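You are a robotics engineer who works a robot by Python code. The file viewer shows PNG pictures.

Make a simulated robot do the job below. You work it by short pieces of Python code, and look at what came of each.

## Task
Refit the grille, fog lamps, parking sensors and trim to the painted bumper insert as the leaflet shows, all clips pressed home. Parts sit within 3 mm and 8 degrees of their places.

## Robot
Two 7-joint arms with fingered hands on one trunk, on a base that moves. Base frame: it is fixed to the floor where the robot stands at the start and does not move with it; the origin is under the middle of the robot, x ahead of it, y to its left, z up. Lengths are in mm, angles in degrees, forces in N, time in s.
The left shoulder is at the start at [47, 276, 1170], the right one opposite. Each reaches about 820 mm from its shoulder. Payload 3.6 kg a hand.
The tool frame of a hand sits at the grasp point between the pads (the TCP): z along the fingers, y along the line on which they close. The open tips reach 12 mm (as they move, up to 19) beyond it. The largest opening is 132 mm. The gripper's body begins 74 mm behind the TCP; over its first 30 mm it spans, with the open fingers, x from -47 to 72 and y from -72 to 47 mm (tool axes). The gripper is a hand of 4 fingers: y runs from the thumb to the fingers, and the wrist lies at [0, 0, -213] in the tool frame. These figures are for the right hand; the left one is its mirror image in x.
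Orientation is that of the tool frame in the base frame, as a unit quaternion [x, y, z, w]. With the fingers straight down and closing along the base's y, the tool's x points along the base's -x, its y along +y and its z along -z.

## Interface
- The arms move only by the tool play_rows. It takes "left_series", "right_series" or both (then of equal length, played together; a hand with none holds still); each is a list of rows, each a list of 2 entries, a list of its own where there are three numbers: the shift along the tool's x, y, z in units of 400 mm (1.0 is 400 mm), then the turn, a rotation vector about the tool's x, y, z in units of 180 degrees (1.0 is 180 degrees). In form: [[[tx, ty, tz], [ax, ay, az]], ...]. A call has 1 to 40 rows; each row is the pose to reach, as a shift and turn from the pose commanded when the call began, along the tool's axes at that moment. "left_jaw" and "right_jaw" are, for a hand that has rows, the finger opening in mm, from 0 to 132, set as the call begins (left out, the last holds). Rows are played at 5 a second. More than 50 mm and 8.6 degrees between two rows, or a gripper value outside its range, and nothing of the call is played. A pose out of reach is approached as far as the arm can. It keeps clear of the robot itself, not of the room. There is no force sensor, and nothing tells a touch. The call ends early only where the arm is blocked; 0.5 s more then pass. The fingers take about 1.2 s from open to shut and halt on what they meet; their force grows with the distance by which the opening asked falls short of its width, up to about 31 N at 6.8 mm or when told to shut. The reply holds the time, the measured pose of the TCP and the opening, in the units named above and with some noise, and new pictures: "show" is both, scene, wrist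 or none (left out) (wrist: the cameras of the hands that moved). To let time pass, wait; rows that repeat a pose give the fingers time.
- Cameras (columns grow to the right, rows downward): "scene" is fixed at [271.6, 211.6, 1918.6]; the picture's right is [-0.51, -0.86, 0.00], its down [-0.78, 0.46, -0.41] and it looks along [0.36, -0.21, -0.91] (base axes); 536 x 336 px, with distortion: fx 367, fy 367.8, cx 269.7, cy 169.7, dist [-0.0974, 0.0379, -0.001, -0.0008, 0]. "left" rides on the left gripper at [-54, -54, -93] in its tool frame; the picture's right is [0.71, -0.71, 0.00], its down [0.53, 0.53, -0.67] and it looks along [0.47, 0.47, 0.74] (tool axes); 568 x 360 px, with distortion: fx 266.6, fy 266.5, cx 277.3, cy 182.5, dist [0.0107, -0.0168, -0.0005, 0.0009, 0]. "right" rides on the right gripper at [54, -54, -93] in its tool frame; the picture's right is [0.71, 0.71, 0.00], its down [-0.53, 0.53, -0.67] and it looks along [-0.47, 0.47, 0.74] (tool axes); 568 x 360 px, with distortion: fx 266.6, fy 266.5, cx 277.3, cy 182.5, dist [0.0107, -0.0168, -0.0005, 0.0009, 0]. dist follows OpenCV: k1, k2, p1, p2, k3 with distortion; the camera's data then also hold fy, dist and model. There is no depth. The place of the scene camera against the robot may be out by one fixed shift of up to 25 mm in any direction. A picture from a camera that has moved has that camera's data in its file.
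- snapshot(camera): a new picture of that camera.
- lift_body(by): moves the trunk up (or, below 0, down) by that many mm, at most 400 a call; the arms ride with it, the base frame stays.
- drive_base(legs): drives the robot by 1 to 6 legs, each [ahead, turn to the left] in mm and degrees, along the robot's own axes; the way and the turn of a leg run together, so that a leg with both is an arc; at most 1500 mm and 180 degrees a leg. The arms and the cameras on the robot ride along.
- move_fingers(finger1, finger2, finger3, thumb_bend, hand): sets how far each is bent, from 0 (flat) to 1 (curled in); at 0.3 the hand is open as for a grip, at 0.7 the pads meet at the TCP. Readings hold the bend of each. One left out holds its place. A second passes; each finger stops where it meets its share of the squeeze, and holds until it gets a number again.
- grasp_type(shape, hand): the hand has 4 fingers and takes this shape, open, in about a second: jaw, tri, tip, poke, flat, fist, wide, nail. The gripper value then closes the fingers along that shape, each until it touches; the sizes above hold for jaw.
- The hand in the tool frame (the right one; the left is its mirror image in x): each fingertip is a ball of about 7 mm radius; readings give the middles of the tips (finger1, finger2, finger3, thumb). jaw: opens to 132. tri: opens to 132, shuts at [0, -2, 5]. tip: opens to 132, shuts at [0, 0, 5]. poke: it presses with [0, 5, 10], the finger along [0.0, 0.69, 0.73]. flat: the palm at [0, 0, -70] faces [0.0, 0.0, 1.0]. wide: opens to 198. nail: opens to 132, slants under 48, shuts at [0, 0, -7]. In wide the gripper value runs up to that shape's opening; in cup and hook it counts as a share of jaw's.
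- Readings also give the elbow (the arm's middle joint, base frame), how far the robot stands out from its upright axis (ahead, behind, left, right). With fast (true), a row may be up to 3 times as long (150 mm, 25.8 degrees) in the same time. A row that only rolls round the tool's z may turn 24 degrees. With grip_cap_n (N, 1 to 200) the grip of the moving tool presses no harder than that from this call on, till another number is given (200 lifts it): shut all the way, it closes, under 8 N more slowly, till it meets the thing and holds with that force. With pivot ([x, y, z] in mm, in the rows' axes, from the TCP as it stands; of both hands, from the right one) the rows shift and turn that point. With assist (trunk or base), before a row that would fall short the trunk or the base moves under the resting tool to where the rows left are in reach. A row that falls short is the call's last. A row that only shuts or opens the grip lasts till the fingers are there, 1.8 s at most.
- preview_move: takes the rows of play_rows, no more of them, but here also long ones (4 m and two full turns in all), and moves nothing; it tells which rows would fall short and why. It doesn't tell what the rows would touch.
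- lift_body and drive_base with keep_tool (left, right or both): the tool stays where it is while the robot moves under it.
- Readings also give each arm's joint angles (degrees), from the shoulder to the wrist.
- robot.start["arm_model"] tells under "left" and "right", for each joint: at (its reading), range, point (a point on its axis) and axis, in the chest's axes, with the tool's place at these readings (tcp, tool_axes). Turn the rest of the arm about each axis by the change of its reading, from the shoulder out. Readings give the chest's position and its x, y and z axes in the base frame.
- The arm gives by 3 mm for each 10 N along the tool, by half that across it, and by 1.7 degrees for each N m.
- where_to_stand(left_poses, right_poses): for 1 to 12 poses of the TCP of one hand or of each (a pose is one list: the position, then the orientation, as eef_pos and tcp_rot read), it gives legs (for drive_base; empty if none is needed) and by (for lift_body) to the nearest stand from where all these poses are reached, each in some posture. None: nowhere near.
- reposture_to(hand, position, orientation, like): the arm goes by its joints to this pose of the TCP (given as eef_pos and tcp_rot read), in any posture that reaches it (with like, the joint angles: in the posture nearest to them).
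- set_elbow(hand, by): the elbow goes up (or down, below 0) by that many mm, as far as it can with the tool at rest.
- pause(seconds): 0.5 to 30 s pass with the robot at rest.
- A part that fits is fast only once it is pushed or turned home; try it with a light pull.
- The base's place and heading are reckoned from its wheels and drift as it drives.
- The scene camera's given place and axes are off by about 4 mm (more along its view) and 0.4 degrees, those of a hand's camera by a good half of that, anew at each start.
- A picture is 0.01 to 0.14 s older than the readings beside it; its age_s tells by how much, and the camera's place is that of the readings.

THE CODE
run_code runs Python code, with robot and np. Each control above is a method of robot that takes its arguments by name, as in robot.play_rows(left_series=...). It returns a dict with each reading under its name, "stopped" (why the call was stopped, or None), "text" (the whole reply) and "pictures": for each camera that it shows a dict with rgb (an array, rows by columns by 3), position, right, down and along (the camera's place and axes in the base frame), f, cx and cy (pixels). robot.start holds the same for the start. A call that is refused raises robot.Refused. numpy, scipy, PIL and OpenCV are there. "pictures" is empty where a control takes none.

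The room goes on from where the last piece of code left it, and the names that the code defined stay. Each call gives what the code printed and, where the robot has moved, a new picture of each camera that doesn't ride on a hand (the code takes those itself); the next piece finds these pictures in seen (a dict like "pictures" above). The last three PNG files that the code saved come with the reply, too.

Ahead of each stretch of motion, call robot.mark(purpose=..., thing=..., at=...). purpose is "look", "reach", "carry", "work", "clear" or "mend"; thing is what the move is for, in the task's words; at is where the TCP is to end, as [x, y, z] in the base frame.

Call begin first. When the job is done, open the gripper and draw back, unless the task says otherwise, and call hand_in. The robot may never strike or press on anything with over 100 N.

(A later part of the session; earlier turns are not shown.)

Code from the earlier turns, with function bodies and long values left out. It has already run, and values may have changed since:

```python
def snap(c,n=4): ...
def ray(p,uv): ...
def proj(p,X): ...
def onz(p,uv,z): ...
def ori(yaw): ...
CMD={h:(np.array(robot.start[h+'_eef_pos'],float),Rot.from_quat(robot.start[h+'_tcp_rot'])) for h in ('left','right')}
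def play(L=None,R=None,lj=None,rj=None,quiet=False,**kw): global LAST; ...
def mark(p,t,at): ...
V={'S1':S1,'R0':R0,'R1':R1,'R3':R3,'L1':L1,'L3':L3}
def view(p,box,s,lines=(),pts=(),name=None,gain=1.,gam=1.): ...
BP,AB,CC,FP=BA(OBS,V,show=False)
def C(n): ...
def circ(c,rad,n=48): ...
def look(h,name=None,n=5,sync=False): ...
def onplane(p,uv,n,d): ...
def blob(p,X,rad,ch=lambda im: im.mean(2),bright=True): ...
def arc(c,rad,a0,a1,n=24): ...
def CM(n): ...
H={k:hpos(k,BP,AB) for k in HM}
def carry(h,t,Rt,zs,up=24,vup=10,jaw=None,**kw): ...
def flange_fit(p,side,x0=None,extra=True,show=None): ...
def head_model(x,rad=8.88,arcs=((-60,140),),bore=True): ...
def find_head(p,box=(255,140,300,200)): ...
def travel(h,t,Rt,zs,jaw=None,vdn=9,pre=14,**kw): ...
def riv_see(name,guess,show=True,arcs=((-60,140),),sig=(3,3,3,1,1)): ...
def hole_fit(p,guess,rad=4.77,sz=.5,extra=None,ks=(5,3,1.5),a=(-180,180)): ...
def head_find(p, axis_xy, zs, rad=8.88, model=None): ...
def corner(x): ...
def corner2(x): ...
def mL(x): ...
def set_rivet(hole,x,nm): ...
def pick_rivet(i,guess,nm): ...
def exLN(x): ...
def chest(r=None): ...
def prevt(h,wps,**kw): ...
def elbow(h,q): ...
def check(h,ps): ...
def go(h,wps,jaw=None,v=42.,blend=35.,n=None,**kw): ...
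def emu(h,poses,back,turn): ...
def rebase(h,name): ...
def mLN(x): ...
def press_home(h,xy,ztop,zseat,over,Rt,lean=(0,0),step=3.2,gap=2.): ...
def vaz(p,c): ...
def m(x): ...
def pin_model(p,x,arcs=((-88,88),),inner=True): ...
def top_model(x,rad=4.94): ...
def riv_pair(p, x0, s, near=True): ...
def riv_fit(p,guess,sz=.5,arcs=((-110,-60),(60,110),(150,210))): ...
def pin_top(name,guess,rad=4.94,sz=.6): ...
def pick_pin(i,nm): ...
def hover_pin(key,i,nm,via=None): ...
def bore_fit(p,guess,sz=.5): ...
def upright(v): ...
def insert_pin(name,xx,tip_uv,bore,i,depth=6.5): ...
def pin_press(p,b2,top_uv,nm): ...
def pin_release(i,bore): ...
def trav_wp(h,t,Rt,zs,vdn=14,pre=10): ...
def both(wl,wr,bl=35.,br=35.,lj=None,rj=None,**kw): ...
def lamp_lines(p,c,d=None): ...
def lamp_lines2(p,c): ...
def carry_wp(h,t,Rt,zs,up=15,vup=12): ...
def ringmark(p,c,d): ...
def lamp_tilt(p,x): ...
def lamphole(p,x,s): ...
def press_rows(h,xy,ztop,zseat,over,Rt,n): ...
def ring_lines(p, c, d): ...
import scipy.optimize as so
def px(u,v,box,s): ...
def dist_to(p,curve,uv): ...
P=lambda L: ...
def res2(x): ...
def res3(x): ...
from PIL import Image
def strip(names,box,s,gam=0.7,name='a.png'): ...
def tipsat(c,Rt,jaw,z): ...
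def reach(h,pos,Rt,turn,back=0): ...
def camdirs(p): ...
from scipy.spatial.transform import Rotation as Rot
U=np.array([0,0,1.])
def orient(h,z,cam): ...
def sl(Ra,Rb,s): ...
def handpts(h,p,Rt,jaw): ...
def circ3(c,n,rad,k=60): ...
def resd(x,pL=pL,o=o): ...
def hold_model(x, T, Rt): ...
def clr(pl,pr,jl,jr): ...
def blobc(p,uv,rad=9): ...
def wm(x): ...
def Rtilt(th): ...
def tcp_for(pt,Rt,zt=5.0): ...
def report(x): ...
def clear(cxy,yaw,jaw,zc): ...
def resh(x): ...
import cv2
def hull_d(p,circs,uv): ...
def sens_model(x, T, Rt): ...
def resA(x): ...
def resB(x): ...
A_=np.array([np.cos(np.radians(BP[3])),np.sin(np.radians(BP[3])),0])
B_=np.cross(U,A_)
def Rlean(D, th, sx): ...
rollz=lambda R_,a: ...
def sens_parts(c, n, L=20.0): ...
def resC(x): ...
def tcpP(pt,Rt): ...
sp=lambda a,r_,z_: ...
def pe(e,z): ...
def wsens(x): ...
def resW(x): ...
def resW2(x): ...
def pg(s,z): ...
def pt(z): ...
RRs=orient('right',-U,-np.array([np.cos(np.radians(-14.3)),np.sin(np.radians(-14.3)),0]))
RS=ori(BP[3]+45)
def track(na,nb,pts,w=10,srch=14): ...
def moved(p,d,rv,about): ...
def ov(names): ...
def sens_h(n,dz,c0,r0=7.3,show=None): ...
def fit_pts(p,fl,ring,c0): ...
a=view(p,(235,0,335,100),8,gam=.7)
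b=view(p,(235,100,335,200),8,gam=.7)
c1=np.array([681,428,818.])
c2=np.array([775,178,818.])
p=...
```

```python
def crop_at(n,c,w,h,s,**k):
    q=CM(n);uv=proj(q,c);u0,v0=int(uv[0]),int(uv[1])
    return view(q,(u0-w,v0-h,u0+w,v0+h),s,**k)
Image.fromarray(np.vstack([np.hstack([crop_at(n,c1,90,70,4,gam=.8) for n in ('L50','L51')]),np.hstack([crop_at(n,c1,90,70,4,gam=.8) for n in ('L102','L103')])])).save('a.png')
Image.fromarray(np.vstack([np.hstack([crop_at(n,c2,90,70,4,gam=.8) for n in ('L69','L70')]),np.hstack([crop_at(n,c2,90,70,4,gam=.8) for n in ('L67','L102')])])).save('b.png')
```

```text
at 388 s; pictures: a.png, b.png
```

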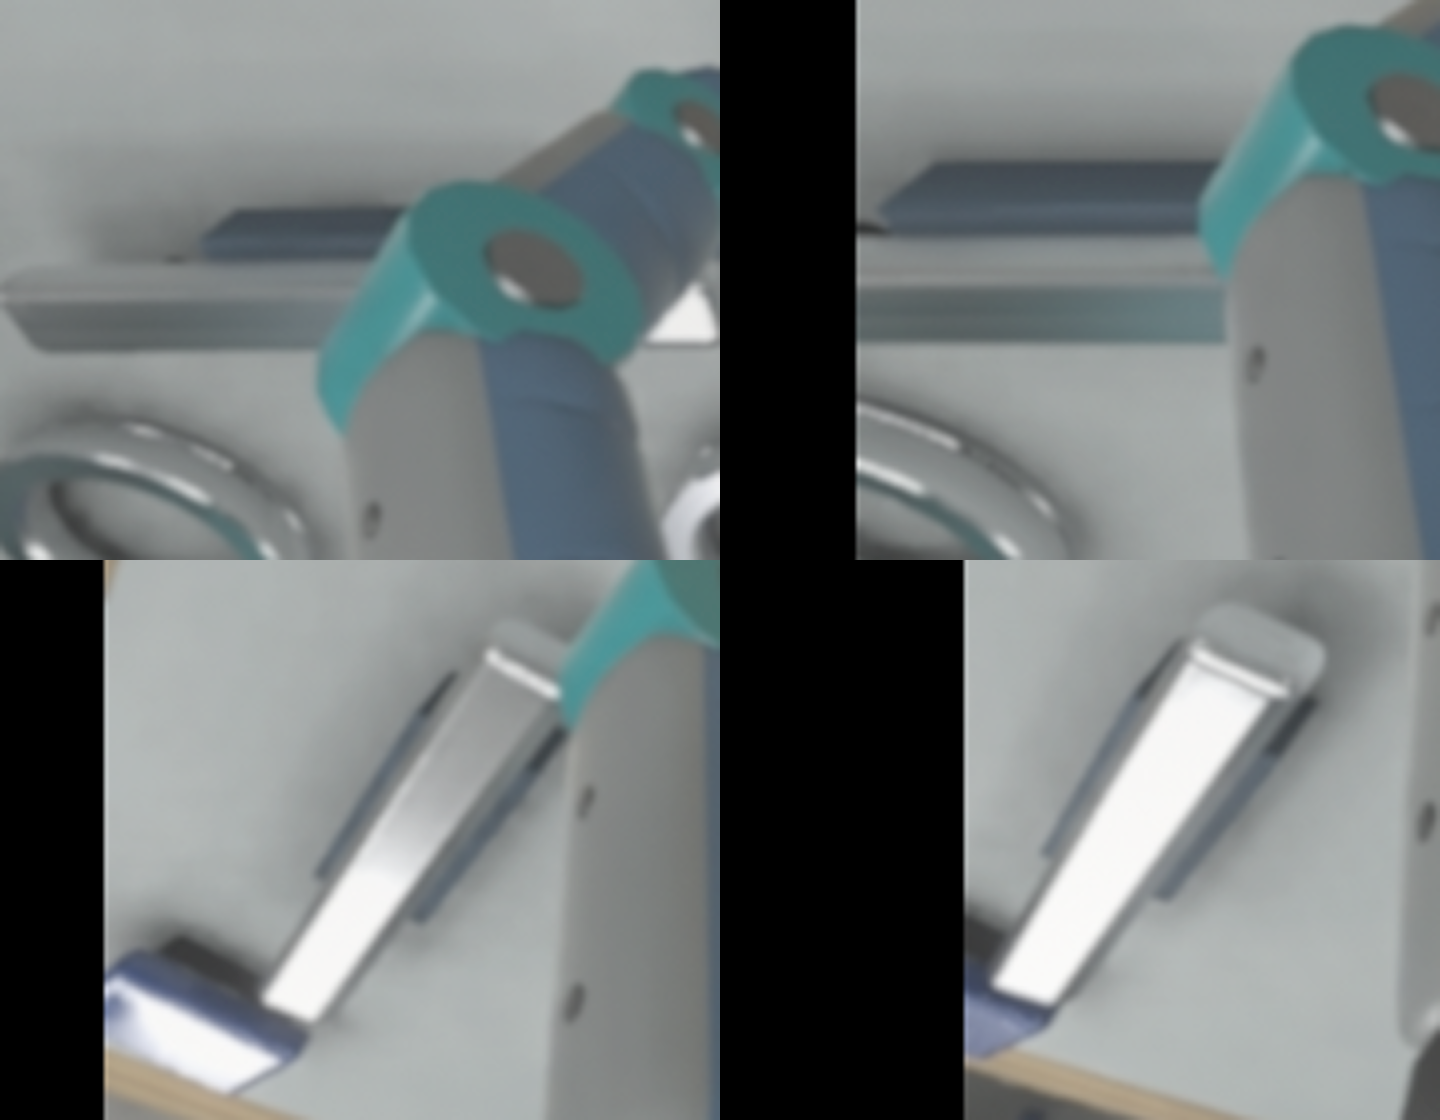

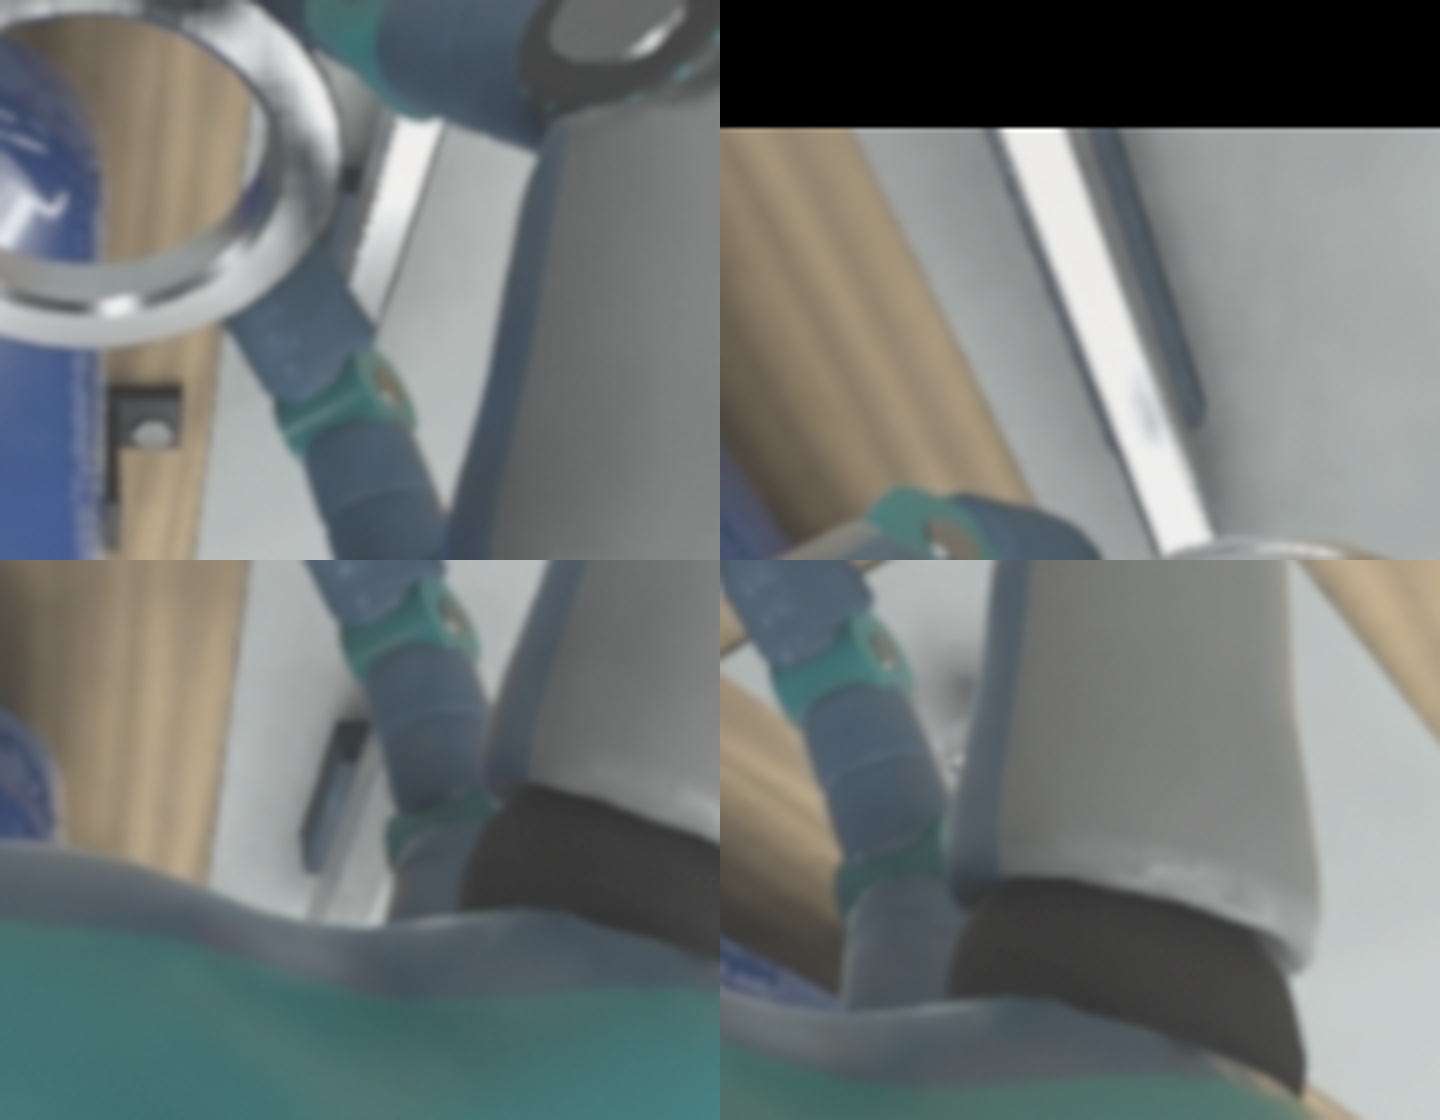

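```python
def cropuv(n,c,w,h,s,pts,ox=0,oy=0):
    uv=proj(CM(n),c);u0,v0=int(uv[0]),int(uv[1])
    return np.array([[u0-w+(a-ox+.5)/s-.5,v0-h+(b-oy+.5)/s-.5] for a,b in pts])
p=CM('L132')
# plan view from L132
box=(235,0,335,100);s=8
n_out=P([(284,50),(468,45)]);n_in=P([(332,72),(440,70)]);rail_n=P([(250,458),(272,458),(485,455),(505,455)])
box=(235,100,335,200)
f_out=P([(1113-800,668),(1243-800,668)]);rail_f=P([(1070-800,352),(1092-800,352),(1262-800,350),(1285-800,350)])
for z in (818,822):
    a=onz(p,n_out,z-1.5);b=onz(p,f_out,z-1.5);print(z,'near',np.round(a,1).tolist(),np.linalg.norm(a[0]-a[1]).round(1),'far',np.round(b,1).tolist(),np.linalg.norm(b[0]-b[1]).round(1),'L',np.linalg.norm(a.mean(0)-b.mean(0)).round(1),'c',((a.mean(0)+b.mean(0))/2).round(1),'yaw',np.degrees(np.arctan2(*(a.mean(0)-b.mean(0))[1::-1])).round(2))
print('rail near bottom',np.round(onz(p,rail_n,801.5),1).tolist())
for z in (808,812): print('rail far top',z,np.round(onz(p,rail_f,z),1).tolist())
# side views
for n,ox,pts in (('L51',720,[(1050,163),(1050,205),(1050,234),(1050,283),(1050,342)]),('L50',0,[(280,209),(280,241),(280,259),(280,298),(280,350)])):
    q=CM(n);uv=cropuv(n,c1,90,70,4,pts,ox,0)
    ya=np.radians(-5.7);lat=np.array([-np.sin(ya),np.cos(ya),0]);c0=np.array([681,428,0.])
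    o=q['position'];d=ray(q,uv)
    print(n,'cam lat',(o-c0)@lat,'z',o[2])
    for dd in d:
        k=(dd@lat)/dd[2]
        print('   lat at z=801.5: %.1f   slope %.3f'%((o-c0)@lat+k*(801.5-o[2]),k))
```

```text
818 near [[739.0, 425.8, 816.5], [738.1, 414.3, 816.5]] 11.5 far [[620.1, 437.0, 816.5], [618.8, 424.0, 816.5]] 13.0 L 119.6 c [679.  425.3 816.5] yaw -5.03
822 near [[739.6, 425.6, 820.5], [738.7, 414.4, 820.5]] 11.2 far [[623.7, 436.5, 820.5], [622.4, 423.9, 820.5]] 12.7 L 116.6 c [681.1 425.1 820.5] yaw -5.03
rail near bottom [[710.9, 432.1, 801.5], [710.8, 430.4, 801.5], [709.3, 414.1, 801.5], [709.2, 412.6, 801.5]]
rail far top 808 [[652.3, 437.6, 808.0], [652.1, 435.5, 808.0], [650.7, 419.8, 808.0], [650.5, 417.7, 808.0]]
rail far top 812 [[654.9, 437.1, 812.0], [654.7, 435.1, 812.0], [653.4, 419.8, 812.0], [653.2, 417.7, 812.0]]
L51 cam lat 89.91204904196275 z 926.4015036089361
   lat at z=801.5: 8.4   slope 0.653
   lat at z=801.5: 1.3   slope 0.710
   lat at z=801.5: -3.9   slope 0.751
   lat at z=801.5: -13.2   slope 0.826
   lat at z=801.5: -25.5   slope 0.924
L50 cam lat 93.86736744683016 z 972.0850484588418
   lat at z=801.5: 5.2   slope 0.520
   lat at z=801.5: -1.1   slope 0.557
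   lat at z=801.5: -4.7   slope 0.578
   lat at z=801.5: -12.9   slope 0.626
   lat at z=801.5: -24.7   slope 0.695
at 388 s; pictures: none, as the robot has not moved
```

```python
RS1=Rot.from_rotvec([0,0,np.radians(0.65)])*RS
mark('reach','left trim strip',[680.8,425.2,824.5])
r=both([([680.8,425.2,850.],RS1,14),([680.8,425.2,838.],RS1,8)],[([612.4,-264.2,893.],RRs,8),([612.4,-264.2,912.],RRs,14)],bl=4,br=4,rj=40,grip_cap_n=12)
look('left','L133',n=6);look('right','R89')
p=CM('L133')
view(p,(177,0,377,240),4,name='b.png',gam=.7)
q=CM('R89');uv=proj(q,[612,-264.3,862.]);u0,v0=int(uv[0]),int(uv[1]);box=(u0-35,v0-35,u0+35,v0+35);s=12
view(q,box,s,name='a.png',gain=1.4,gam=.9)
```

```text
left t 389.6 at [679.8 423.8 835.9] err [-1.  -1.4 -2.1] rot [-0.   0.4  0. ] w 38.4 q [ 60. 104. -86. 108. -83.  59. -20.]
right t 389.6 at [ 614.3 -265.2  910.5] err [ 1.9 -1.  -1.5] rot [-0.1  0.3  0.1] w 38.6 q [ 80.  46. -70. 103.  88. -90.  28.]
look left L133 cmd [680.8 425.2 838. ] cam-cmd [-0.1  0.   1.4] [0.0, 0.33, -0.03] eef-cmd [-1.  -1.4 -2.1] [-0.01, 0.36, 0.01]
look right R89 cmd [ 612.4 -264.2  912. ] cam-cmd [ 0.4 -1.1 -0.8] [-0.14, 0.32, 0.08] eef-cmd [ 1.9 -1.  -1.5] [-0.09, 0.31, 0.12]
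at 390 s; pictures: scene, b.png, a.png
```

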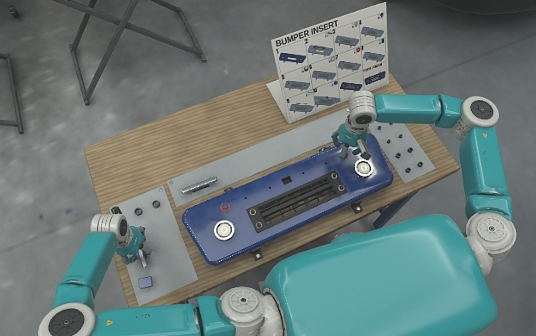

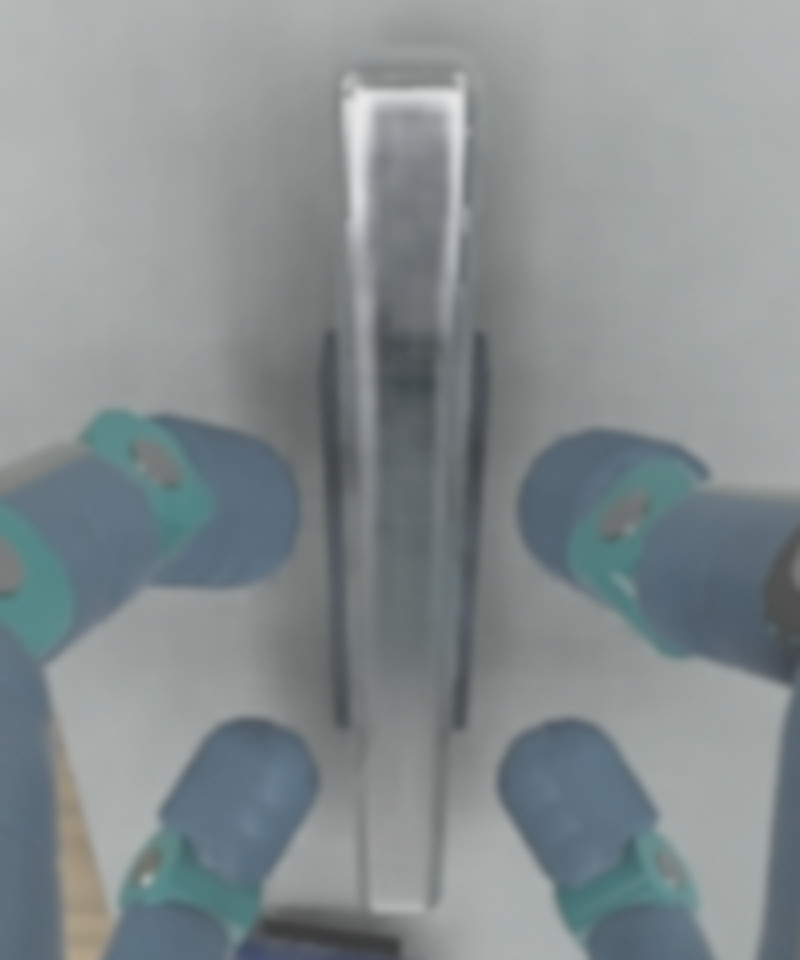

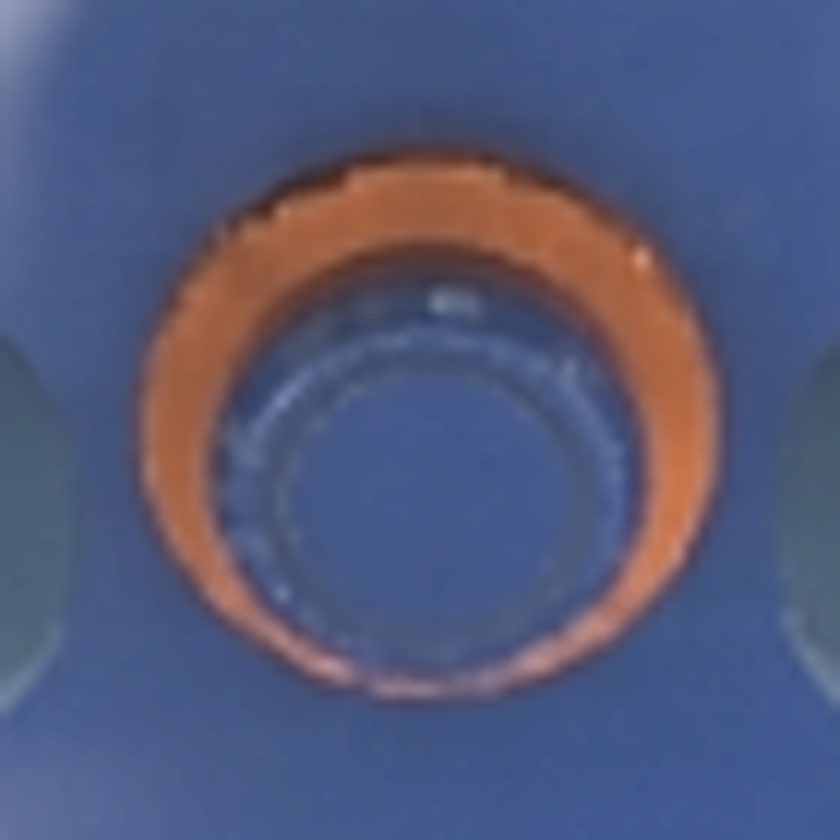

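```python
q=CM('R89');uv=proj(q,[612,-264.3,862.]);u0,v0=int(uv[0]),int(uv[1]);box=(u0-35,v0-35,u0+35,v0+35);s=12
print(fit_pts(q,P([(141,430),(160,335),(222,240),(320,183),(430,161),(540,182),(640,245),(705,340),(722,440),(700,540),(635,630),(540,685),(430,700),(320,683),(225,625),(163,535)]),P([(280,500),(322,402),(430,366),(540,402),(582,503),(540,602),(430,640),(322,602)]),(611.8,-264)))
p=CM('L133')
a=view(p,(247,0,312,100),9,gam=1.,gain=1.2);b=view(p,(247,140,312,240),9,gam=1.,gain=1.2)
Image.fromarray(np.hstack([a,b])).save('a.png')
g=p['rgb'].astype(float).mean(2)
for v in (20,40,60,75,100,130,170,195,215):
    print(v,np.round(g[v-2:v+3,254:304].mean(0)).astype(int).tolist())
print(np.round(g[5:32,274:283].mean(1)).astype(int).tolist());print(np.round(g[220:235,274:281].mean(1)).astype(int).tolist())
```

```text
([612.85, -264.5, 867.72, 7.31, 0.01], array([-0.1,  0. ,  0.4,  0.3,  0.5,  0.4,  0.2,  0.1, -0.1,  0.1,  0.5,  0.5,  0.3,  0.5,  0.5,  0.1, -0.2,  0.2, -0.1,  0.2, -0.2,  0.1, -0. ,  0.2]))
20 [122, 122, 122, 122, 121, 119, 114, 113, 125, 142, 148, 150, 148, 139, 128, 123, 121, 119, 119, 121, 121, 120, 119, 117, 117, 118, 119, 120, 121, 122, 122, 122, 122, 122, 123, 126, 137, 153, 153, 136, 122, 121, 123, 123, 120, 117, 118, 119, 121, 122]
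40 [108, 107, 107, 107, 106, 105, 102, 100, 109, 131, 164, 195, 205, 192, 168, 140, 117, 104, 97, 97, 100, 104, 106, 106, 104, 103, 101, 100, 101, 100, 99, 98, 99, 104, 118, 148, 177, 181, 149, 108, 91, 94, 98, 100, 100, 101, 103, 104, 106, 108]
60 [93, 92, 92, 92, 91, 91, 92, 93, 96, 109, 128, 143, 149, 144, 129, 111, 99, 94, 90, 87, 88, 89, 89, 89, 88, 87, 86, 84, 82, 82, 81, 82, 88, 102, 124, 147, 153, 130, 101, 91, 93, 94, 92, 91, 92, 93, 96, 97, 100, 102]
75 [87, 87, 86, 84, 82, 81, 83, 88, 90, 91, 96, 111, 129, 138, 135, 123, 104, 84, 73, 71, 72, 75, 76, 76, 78, 80, 81, 82, 82, 81, 82, 88, 99, 113, 122, 118, 104, 92, 90, 88, 86, 83, 80, 79, 81, 82, 85, 87, 89, 91]
100 [70, 68, 63, 53, 48, 47, 49, 58, 72, 78, 81, 86, 99, 113, 120, 116, 100, 78, 62, 56, 56, 56, 55, 55, 55, 55, 56, 55, 53, 53, 55, 64, 77, 84, 84, 82, 82, 87, 90, 86, 72, 56, 49, 49, 55, 67, 77, 82, 84, 86]
130 [87, 87, 86, 81, 69, 58, 53, 55, 65, 79, 86, 88, 91, 96, 100, 97, 88, 77, 71, 69, 69, 71, 73, 74, 72, 71, 70, 69, 69, 69, 73, 79, 85, 85, 79, 73, 71, 70, 66, 60, 56, 56, 61, 73, 85, 91, 94, 95, 98, 100]
170 [80, 79, 77, 75, 72, 66, 57, 53, 53, 59, 69, 80, 84, 87, 91, 94, 93, 91, 89, 89, 89, 88, 88, 89, 89, 89, 88, 88, 87, 86, 86, 85, 83, 81, 81, 79, 69, 56, 51, 55, 70, 85, 92, 94, 95, 97, 99, 101, 103, 104]
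195 [70, 68, 77, 91, 98, 100, 99, 98, 99, 99, 100, 100, 100, 101, 104, 109, 110, 110, 110, 111, 111, 110, 111, 114, 116, 116, 115, 112, 110, 108, 102, 93, 85, 84, 89, 98, 104, 106, 107, 108, 110, 111, 114, 117, 119, 118, 107, 84, 66, 64]
215 [128, 127, 127, 127, 128, 128, 128, 129, 129, 130, 129, 122, 109, 100, 105, 119, 126, 127, 126, 127, 126, 126, 125, 126, 126, 126, 126, 125, 123, 117, 106, 98, 98, 110, 128, 139, 142, 142, 142, 143, 144, 144, 144, 145, 146, 146, 146, 146, 146, 146]
[127, 125, 123, 121, 119, 119, 123, 126, 125, 121, 114, 107, 105, 108, 109, 104, 118, 156, 187, 190, 172, 154, 138, 125, 120, 121, 123]
[129, 131, 131, 133, 137, 144, 152, 146, 123, 106, 99, 95, 89, 82, 72]
at 390 s; pictures: a.png
```

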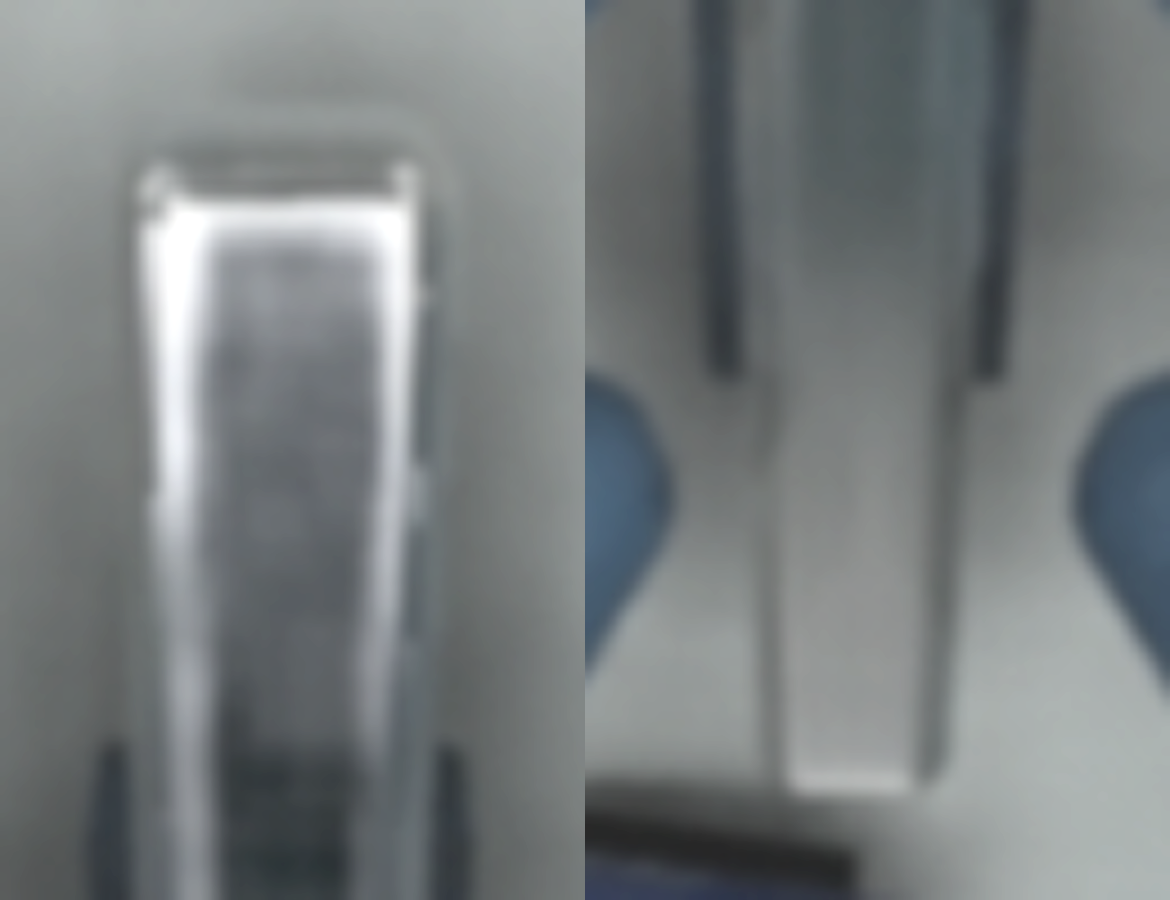

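```python
def strip_pts(c,yaw,pitch=0,roll=0,L=120.,w=14.,h=8.,r=2.):
    # c: centre of the top face; long axis = local x
    R_=Rot.from_euler('ZYX',[yaw,pitch,roll],degrees=True)
    a=np.radians(np.arange(0,91,22.5));pts=[]
    S=np.array([[np.cos(e)*np.cos(t),np.cos(e)*np.sin(t),np.sin(e)] for e in a for t in a])*r
    for sx in(-1,1):
        for sy in(-1,1):
            for sz in(-1,1):
                pts.append((S+[L/2-r,w/2-r,h/2-r])*[sx,sy,sz]+[0,0,-h/2])
    return np.array(c)+R_.apply(np.vstack(pts))
def hull_curve(p,X):
    q=proj(p,X).astype(np.float32);hq=cv2.convexHull(q*16).reshape(-1,2)/16;return np.vstack([hq,hq[:1]])
def hull_sd(p,X,uv):
    q=proj(p,X);from scipy.spatial import ConvexHull
    E=ConvexHull(q).equations;return (np.asarray(uv)@E[:,:2].T+E[:,2]).max(1)
e133=np.array([(261.5,100),(294.4,100),(263.7,170),(290.2,170),(265.6,215),(287.7,215),(260.5,20),(298,20),(279,10.3),(277,227.8)])
box=(235,100,335,200);s=8
e132=np.vstack([P([(1108-800,640),(1247-800,640),(1178-800,672),(1092-800,330),(1256-800,330)]),[[235+274/8,520/8],[235+480/8,520/8]]])
pa,pb=CM('L132'),CM('L133')
def res(x):
    X=strip_pts(x[:3],x[3],L=x[4],w=x[5],h=x[6])
    return np.r_[hull_sd(pb,[*X],e133),hull_sd(pa,X+[x[7],x[8],0],e132),(x[6]-8)*1,(x[2]-821.5)*.5,x[7]*1.,x[8]*1.]
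o=so.least_squares(res,[680.6,425.2,821,-5,120,14,8,0,0]);print(np.round(o.x,2).tolist(),np.round(o.fun,1))
X=strip_pts(o.x[:3],o.x[3],L=o.x[4],w=o.x[5],h=o.x[6])
Image.fromarray(np.hstack([view(pb,(227,0,327,240),4,[hull_curve(pb,X)],gam=.7),view(pa,(227,0,327,240),4,[hull_curve(pa,X)],gam=.7)])).save('a.png')
print(V['L133']['tips'])
```

```text
[681.47, 425.7, 822.97, -5.62, 120.32, 14.06, 8.0, 0.97, -0.73] [ 0.7  0.4  0.6 -0.   0.1 -0.1 -0.8 -0.3 -0.   1.1 -1.1  0.2 -1.1  0.1 -0.3  0.4  0.1 -0.   0.7  1.  -0.7]
[[-25.8   0.3   4.6]
 [ -0.2  27.3   4.6]
 [ 26.7   0.4   5.1]
 [  1.3 -27.2   6.3]]
at 390 s; pictures: a.png
```

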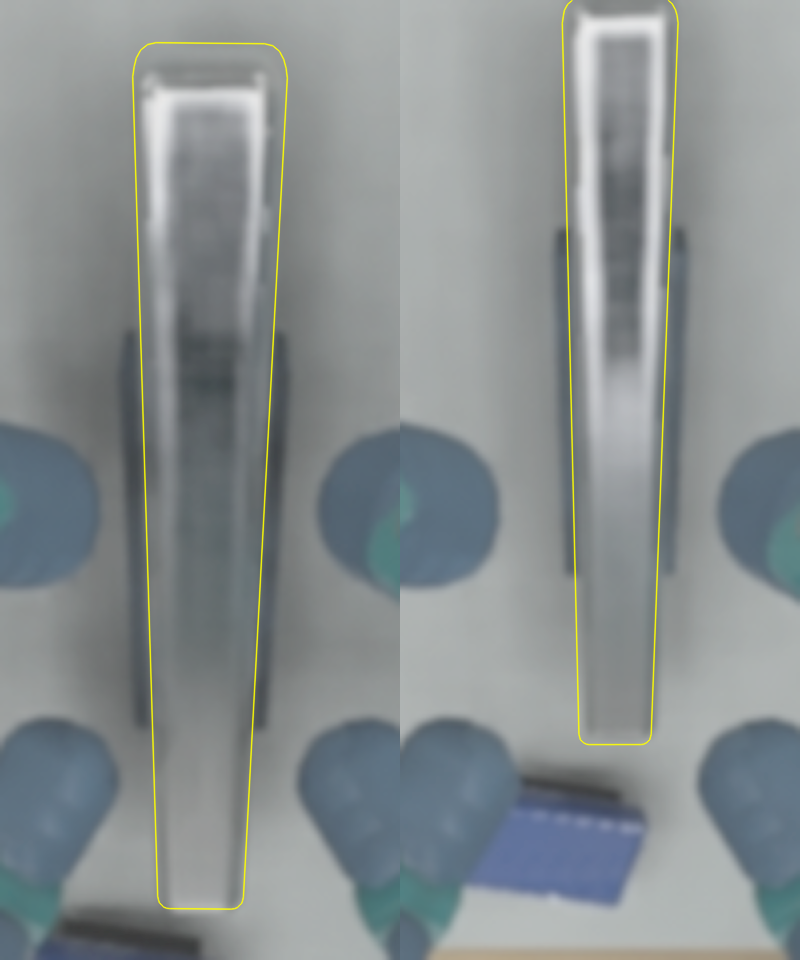

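```python
RS1=Rot.from_rotvec([0,0,np.radians(0.1)])*RS
mark('reach','left trim strip',[681.3,425.6,825.3])
r=go('left',[([681.3,425.6,825.3],RS1,6)])
r=play(L=[CMD['left']],lj=19,grip_cap_n=10)
print(r['left_fingertips'])
look('left','L134',n=6)
p=CM('L134')
view(p,(177,0,377,270),4,[hull_curve(p,strip_pts([681.47,425.7,823],-5.62))],name='a.png',gam=.7)
```

```text
left t 390.8 at [680.8 426.9 824.7] err [-0.5  1.3 -0.6] rot [-0.   0.4  0.2] w 38.4 q [ 59. 102. -86. 107. -83.  57. -20.]
left t 392.1 at [681.2 425.8 825.5] err [-0.1  0.2  0.2] rot [-0.   0.4  0.2] w 21.3 q [ 59. 103. -86. 107. -83.  57. -20.]
[[-18.3, -0.5, 5.0], [-0.5, 18.7, 4.4], [18.0, -0.4, 5.8], [-0.2, -15.5, 5.4]]
look left L134 cmd [681.3 425.6 825.3] cam-cmd [0.1 0.3 2.3] [-0.05, 0.3, 0.15] eef-cmd [-0.1  0.2  0.2] [-0.01, 0.36, 0.2]
at 392 s; pictures: scene, a.png
```

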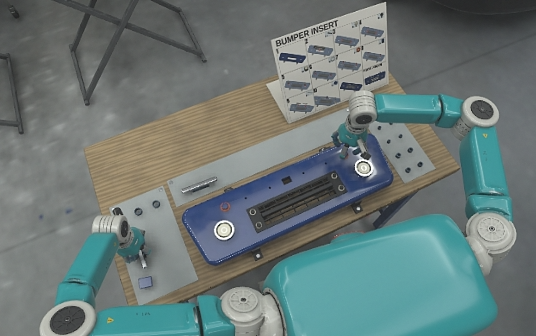

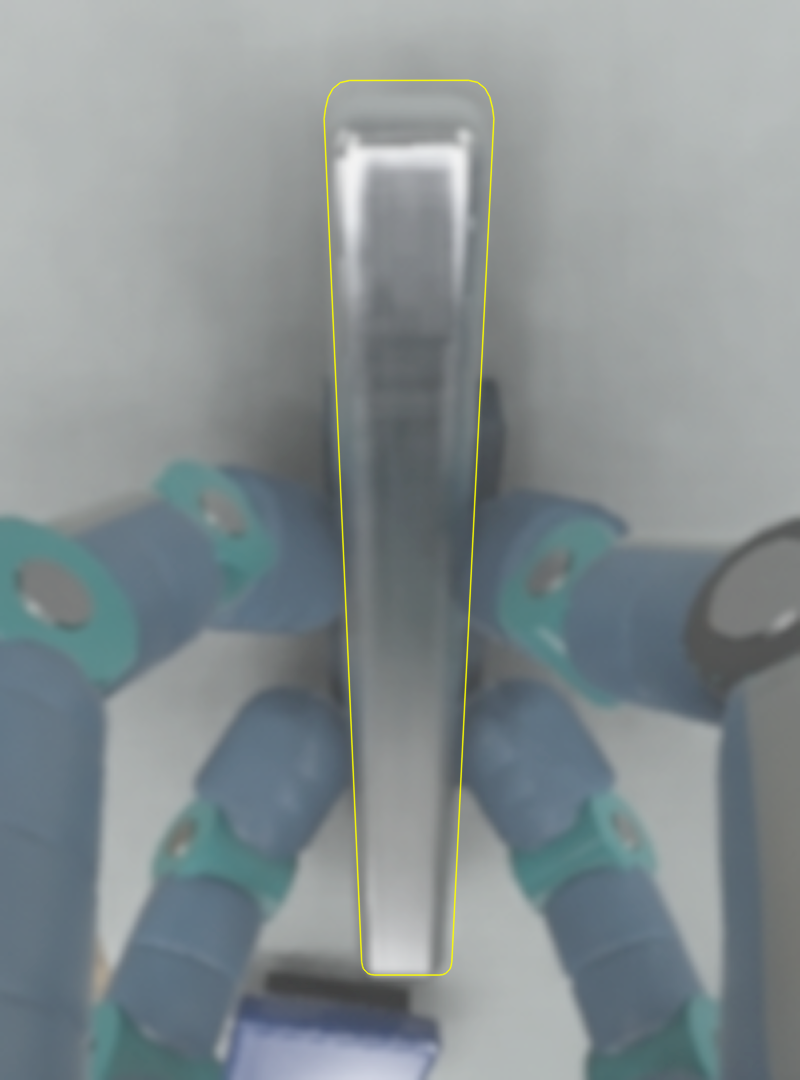

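```python
def camat(h,T,R_):
    base=dict(V['R89'] if h=='right' else V['L134']);base['cmd']=(np.array(T,float),R_);return CM(base)
holes=np.array([H[k]+[0.5,-1.5,0] for k in('tL1','tL2','tR1','tR2')])
wide=[(k,np.round(V[k]['tips'][1][1])) for k in V if V[k].get('hand')=='right' and 'tips' in V[k] and V[k]['tips'][1][1]>40]
print(wide)
for T,az in (([505,-290,905],45),([505,-290,905],55),([500,-270,905],50)):
    R_=orient('right',[0,0,-1],[-np.cos(np.radians(az)),-np.sin(np.radians(az)),0])
    q=camat('right',T,R_);print(T,az,np.round(proj(q,holes)).tolist(),np.round(np.linalg.norm(holes-q['position'],axis=1)))
    print(prevt('right',[(T,R_)]))
RL=ori(BP[3]+135)
for off in ([0,0,905],[16,10,905],[-16,10,905],[20,40,905],[15,0,895],[25,60,905]):
    T=np.r_[(holes[0]+holes[1])[:2]/2+off[0]*A_[:2]+off[1]*B_[:2],off[2]]
    q=camat('left',T,RL);print(off,np.round(proj(q,holes)).tolist())
```

```text
[('R50', np.float64(44.0)), ('R51', np.float64(44.0))]
[505, -290, 905] 45 [[357.0, 323.0], [383.0, 339.0], [307.0, 291.0], [258.0, 260.0]] [412. 483. 317. 262.]
every row is in reach
[505, -290, 905] 55 [[316.0, 327.0], [337.0, 344.0], [273.0, 292.0], [230.0, 257.0]] [415. 487. 318. 260.]
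every row is in reach
[500, -270, 905] 50 [[325.0, 322.0], [350.0, 339.0], [275.0, 287.0], [224.0, 252.0]] [400. 470. 307. 254.]
every row is in reach
[0, 0, 905] [[278.0, 176.0], [279.0, 51.0], [278.0, 266.0], [278.0, 302.0]]
[16, 10, 905] [[256.0, 186.0], [247.0, 72.0], [262.0, 271.0], [265.0, 306.0]]
[-16, 10, 905] [[301.0, 186.0], [310.0, 72.0], [294.0, 271.0], [292.0, 306.0]]
[20, 40, 905] [[253.0, 214.0], [245.0, 124.0], [260.0, 285.0], [263.0, 316.0]]
[15, 0, 895] [[256.0, 185.0], [246.0, 58.0], [263.0, 275.0], [265.0, 311.0]]
[25, 60, 905] [[249.0, 230.0], [239.0, 152.0], [256.0, 294.0], [259.0, 322.0]]
at 392 s; pictures: scene
```

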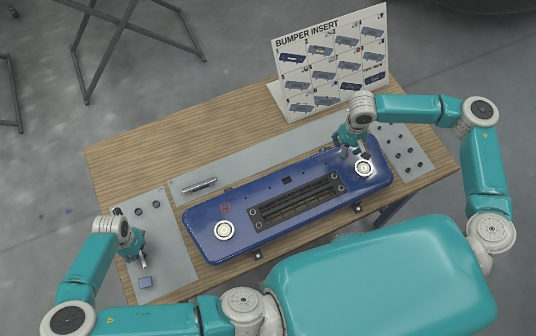

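```python
az=np.radians(80);dirv=np.array([np.cos(az),np.sin(az),0]);th=np.radians(35)
RRp=orient('right',dirv*np.sin(th)-U*np.cos(th),-dirv);TRp=np.array([585,-325,912.])
q=camat('right',TRp,RRp);print(q['position'],np.round(proj(q,holes)).tolist(),np.round(np.linalg.norm(holes-q['position'],axis=1)))
print(prevt('right',[([600,-300,925],sl(RRs,RRp,.5)),(TRp,RRp)]))
mark('carry','left trim strip',[681.3,425.6,848])
r=go('left',[([681.3,425.6,848],RS1,8)])
print(r['left_fingertips'])
look('left','L135',n=6)
p=CM('L135')
strip(['L134','L135'],(207,0,347,270),4)
```

```text
[ 564.1 -437.8  943.8] [[277.0, 193.0], [280.0, 200.0], [270.0, 175.0], [262.0, 155.0]] [449. 528. 336. 260.]
every row is in reach
left t 393.2 at [680.9 426.5 847.3] err [-0.4  0.9 -0.7] rot [-0.   0.4  0.2] w 21.3 q [ 60. 105. -84. 108. -82.  60. -21.]
[[-18.3, -0.5, 5.0], [-0.5, 18.7, 4.4], [16.8, -0.4, 6.0], [-0.2, -15.5, 5.4]]
look left L135 cmd [681.3 425.6 848. ] cam-cmd [-0.8  1.3  0.1] [-0.02, 0.39, 0.19] eef-cmd [-0.4  0.9 -0.7] [-0.01, 0.36, 0.2]
at 393 s; pictures: scene, a.png
```

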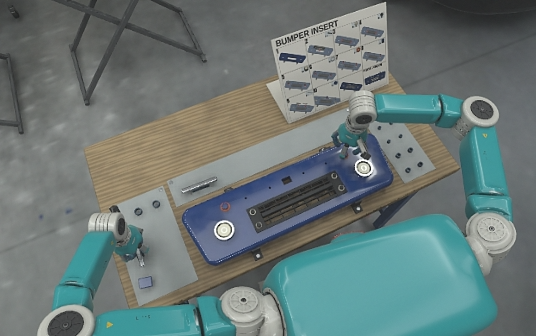

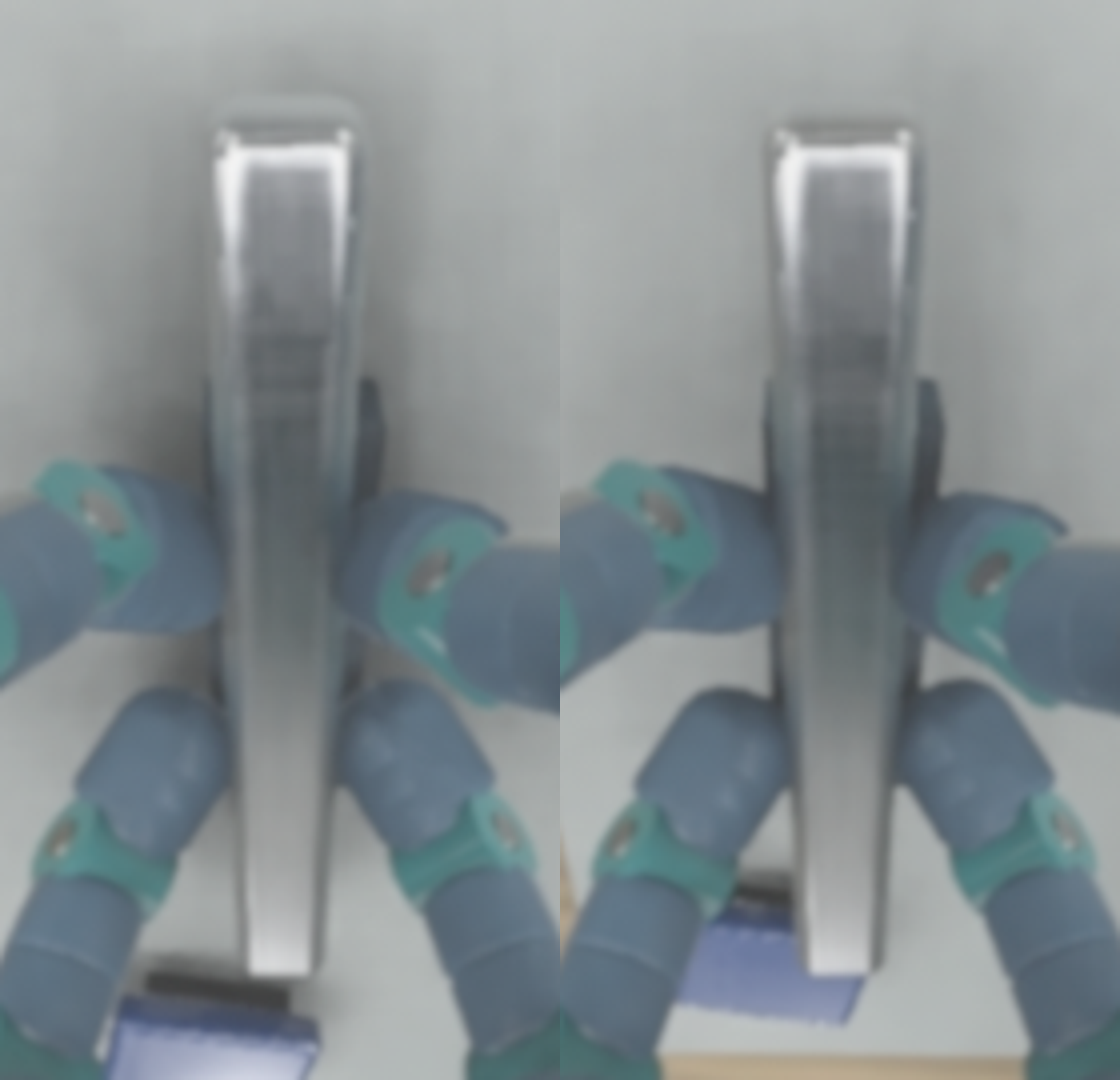

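```python
sc=snap('scene',8);V['S3']=sc
Image.fromarray(np.hstack([view(sc,(95,200,195,310),7,gam=.8),view(V['S2'],(95,200,195,310),7,gam=.8)])).save('b.png')
Image.fromarray(np.hstack([view(CM(n),(237,70,317,200),7,gam=.9,gain=1.5) for n in ('L134','L135')])).save('a.png')
view(CM('L135'),(0,0,568,360),2,name='c.png',gam=.8)
```

```text
at 393 s; pictures: b.png, a.png, c.png
```

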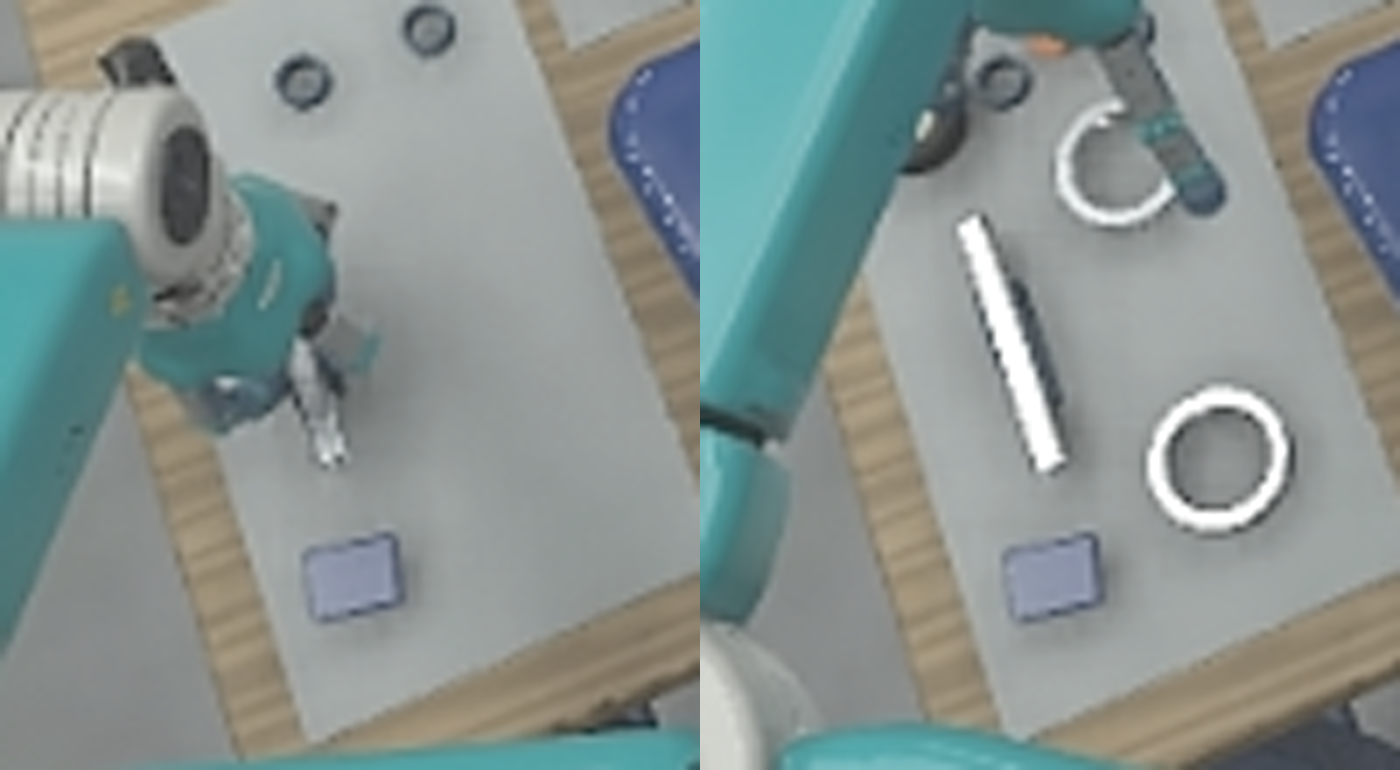

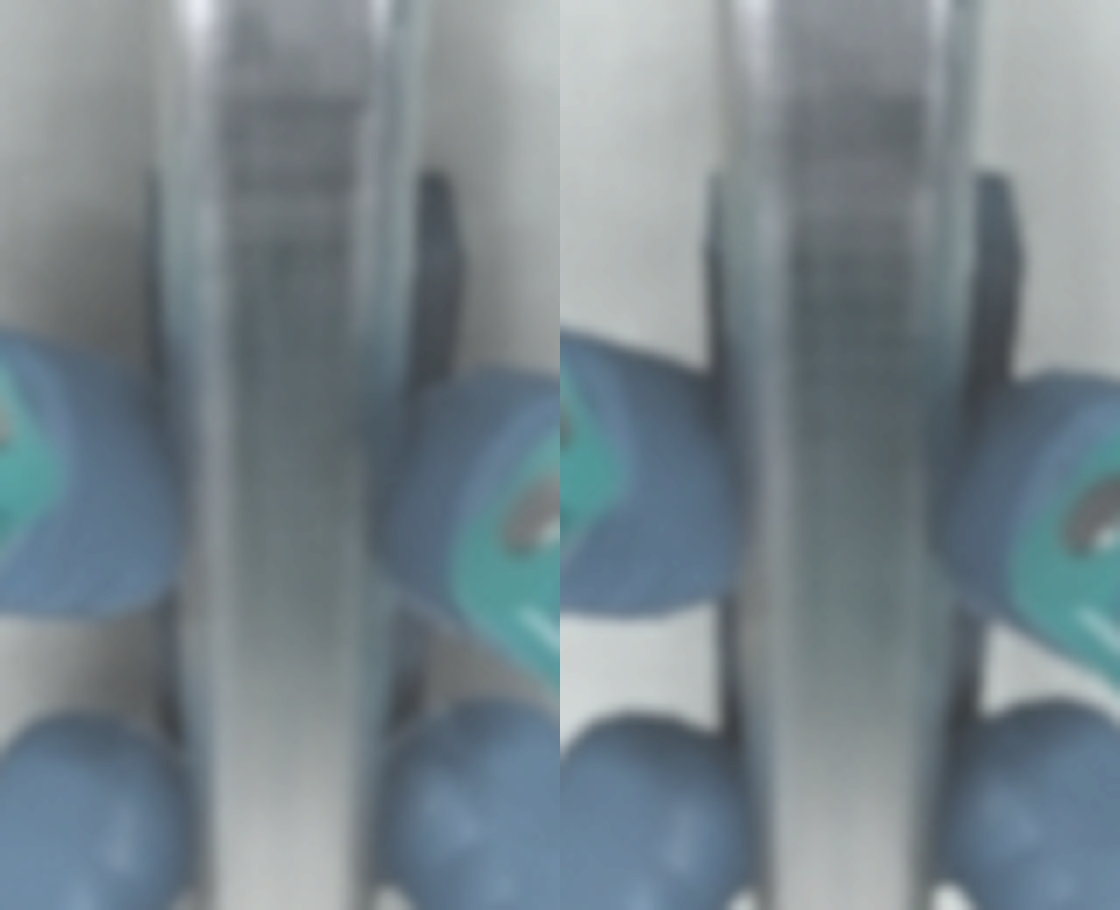

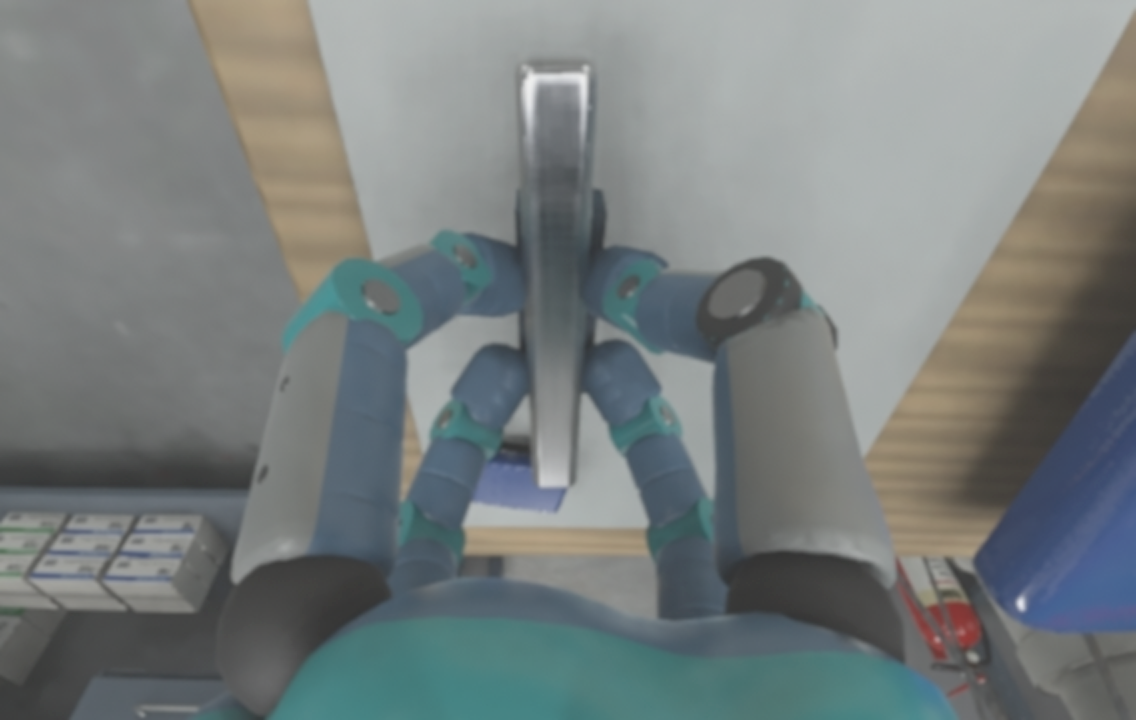

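```python
def boxlines(c,yaw,L,w,z0,z1):
    R_=Rot.from_euler('z',yaw,degrees=True);q=np.array([[1,1],[1,-1],[-1,-1],[-1,1],[1,1]])*[L/2,w/2]
    return [R_.apply(np.c_[q,np.zeros(5)])+[c[0],c[1],z] for z in (z0,z1)]
ims=[]
for n in ('L132','L133','L134','L135'):
    p=CM(n);ls=boxlines([681.2,425.6],-5.6,58,19.5,801.5,813.5)
    ims.append(view(p,(237,30,317,210),4,[(proj(p,ls[0]),1),(proj(p,ls[1]),2)],gam=.8,gain=1.3))
Image.fromarray(np.hstack(ims)).save('a.png')
```

```text
at 393 s; pictures: a.png
```

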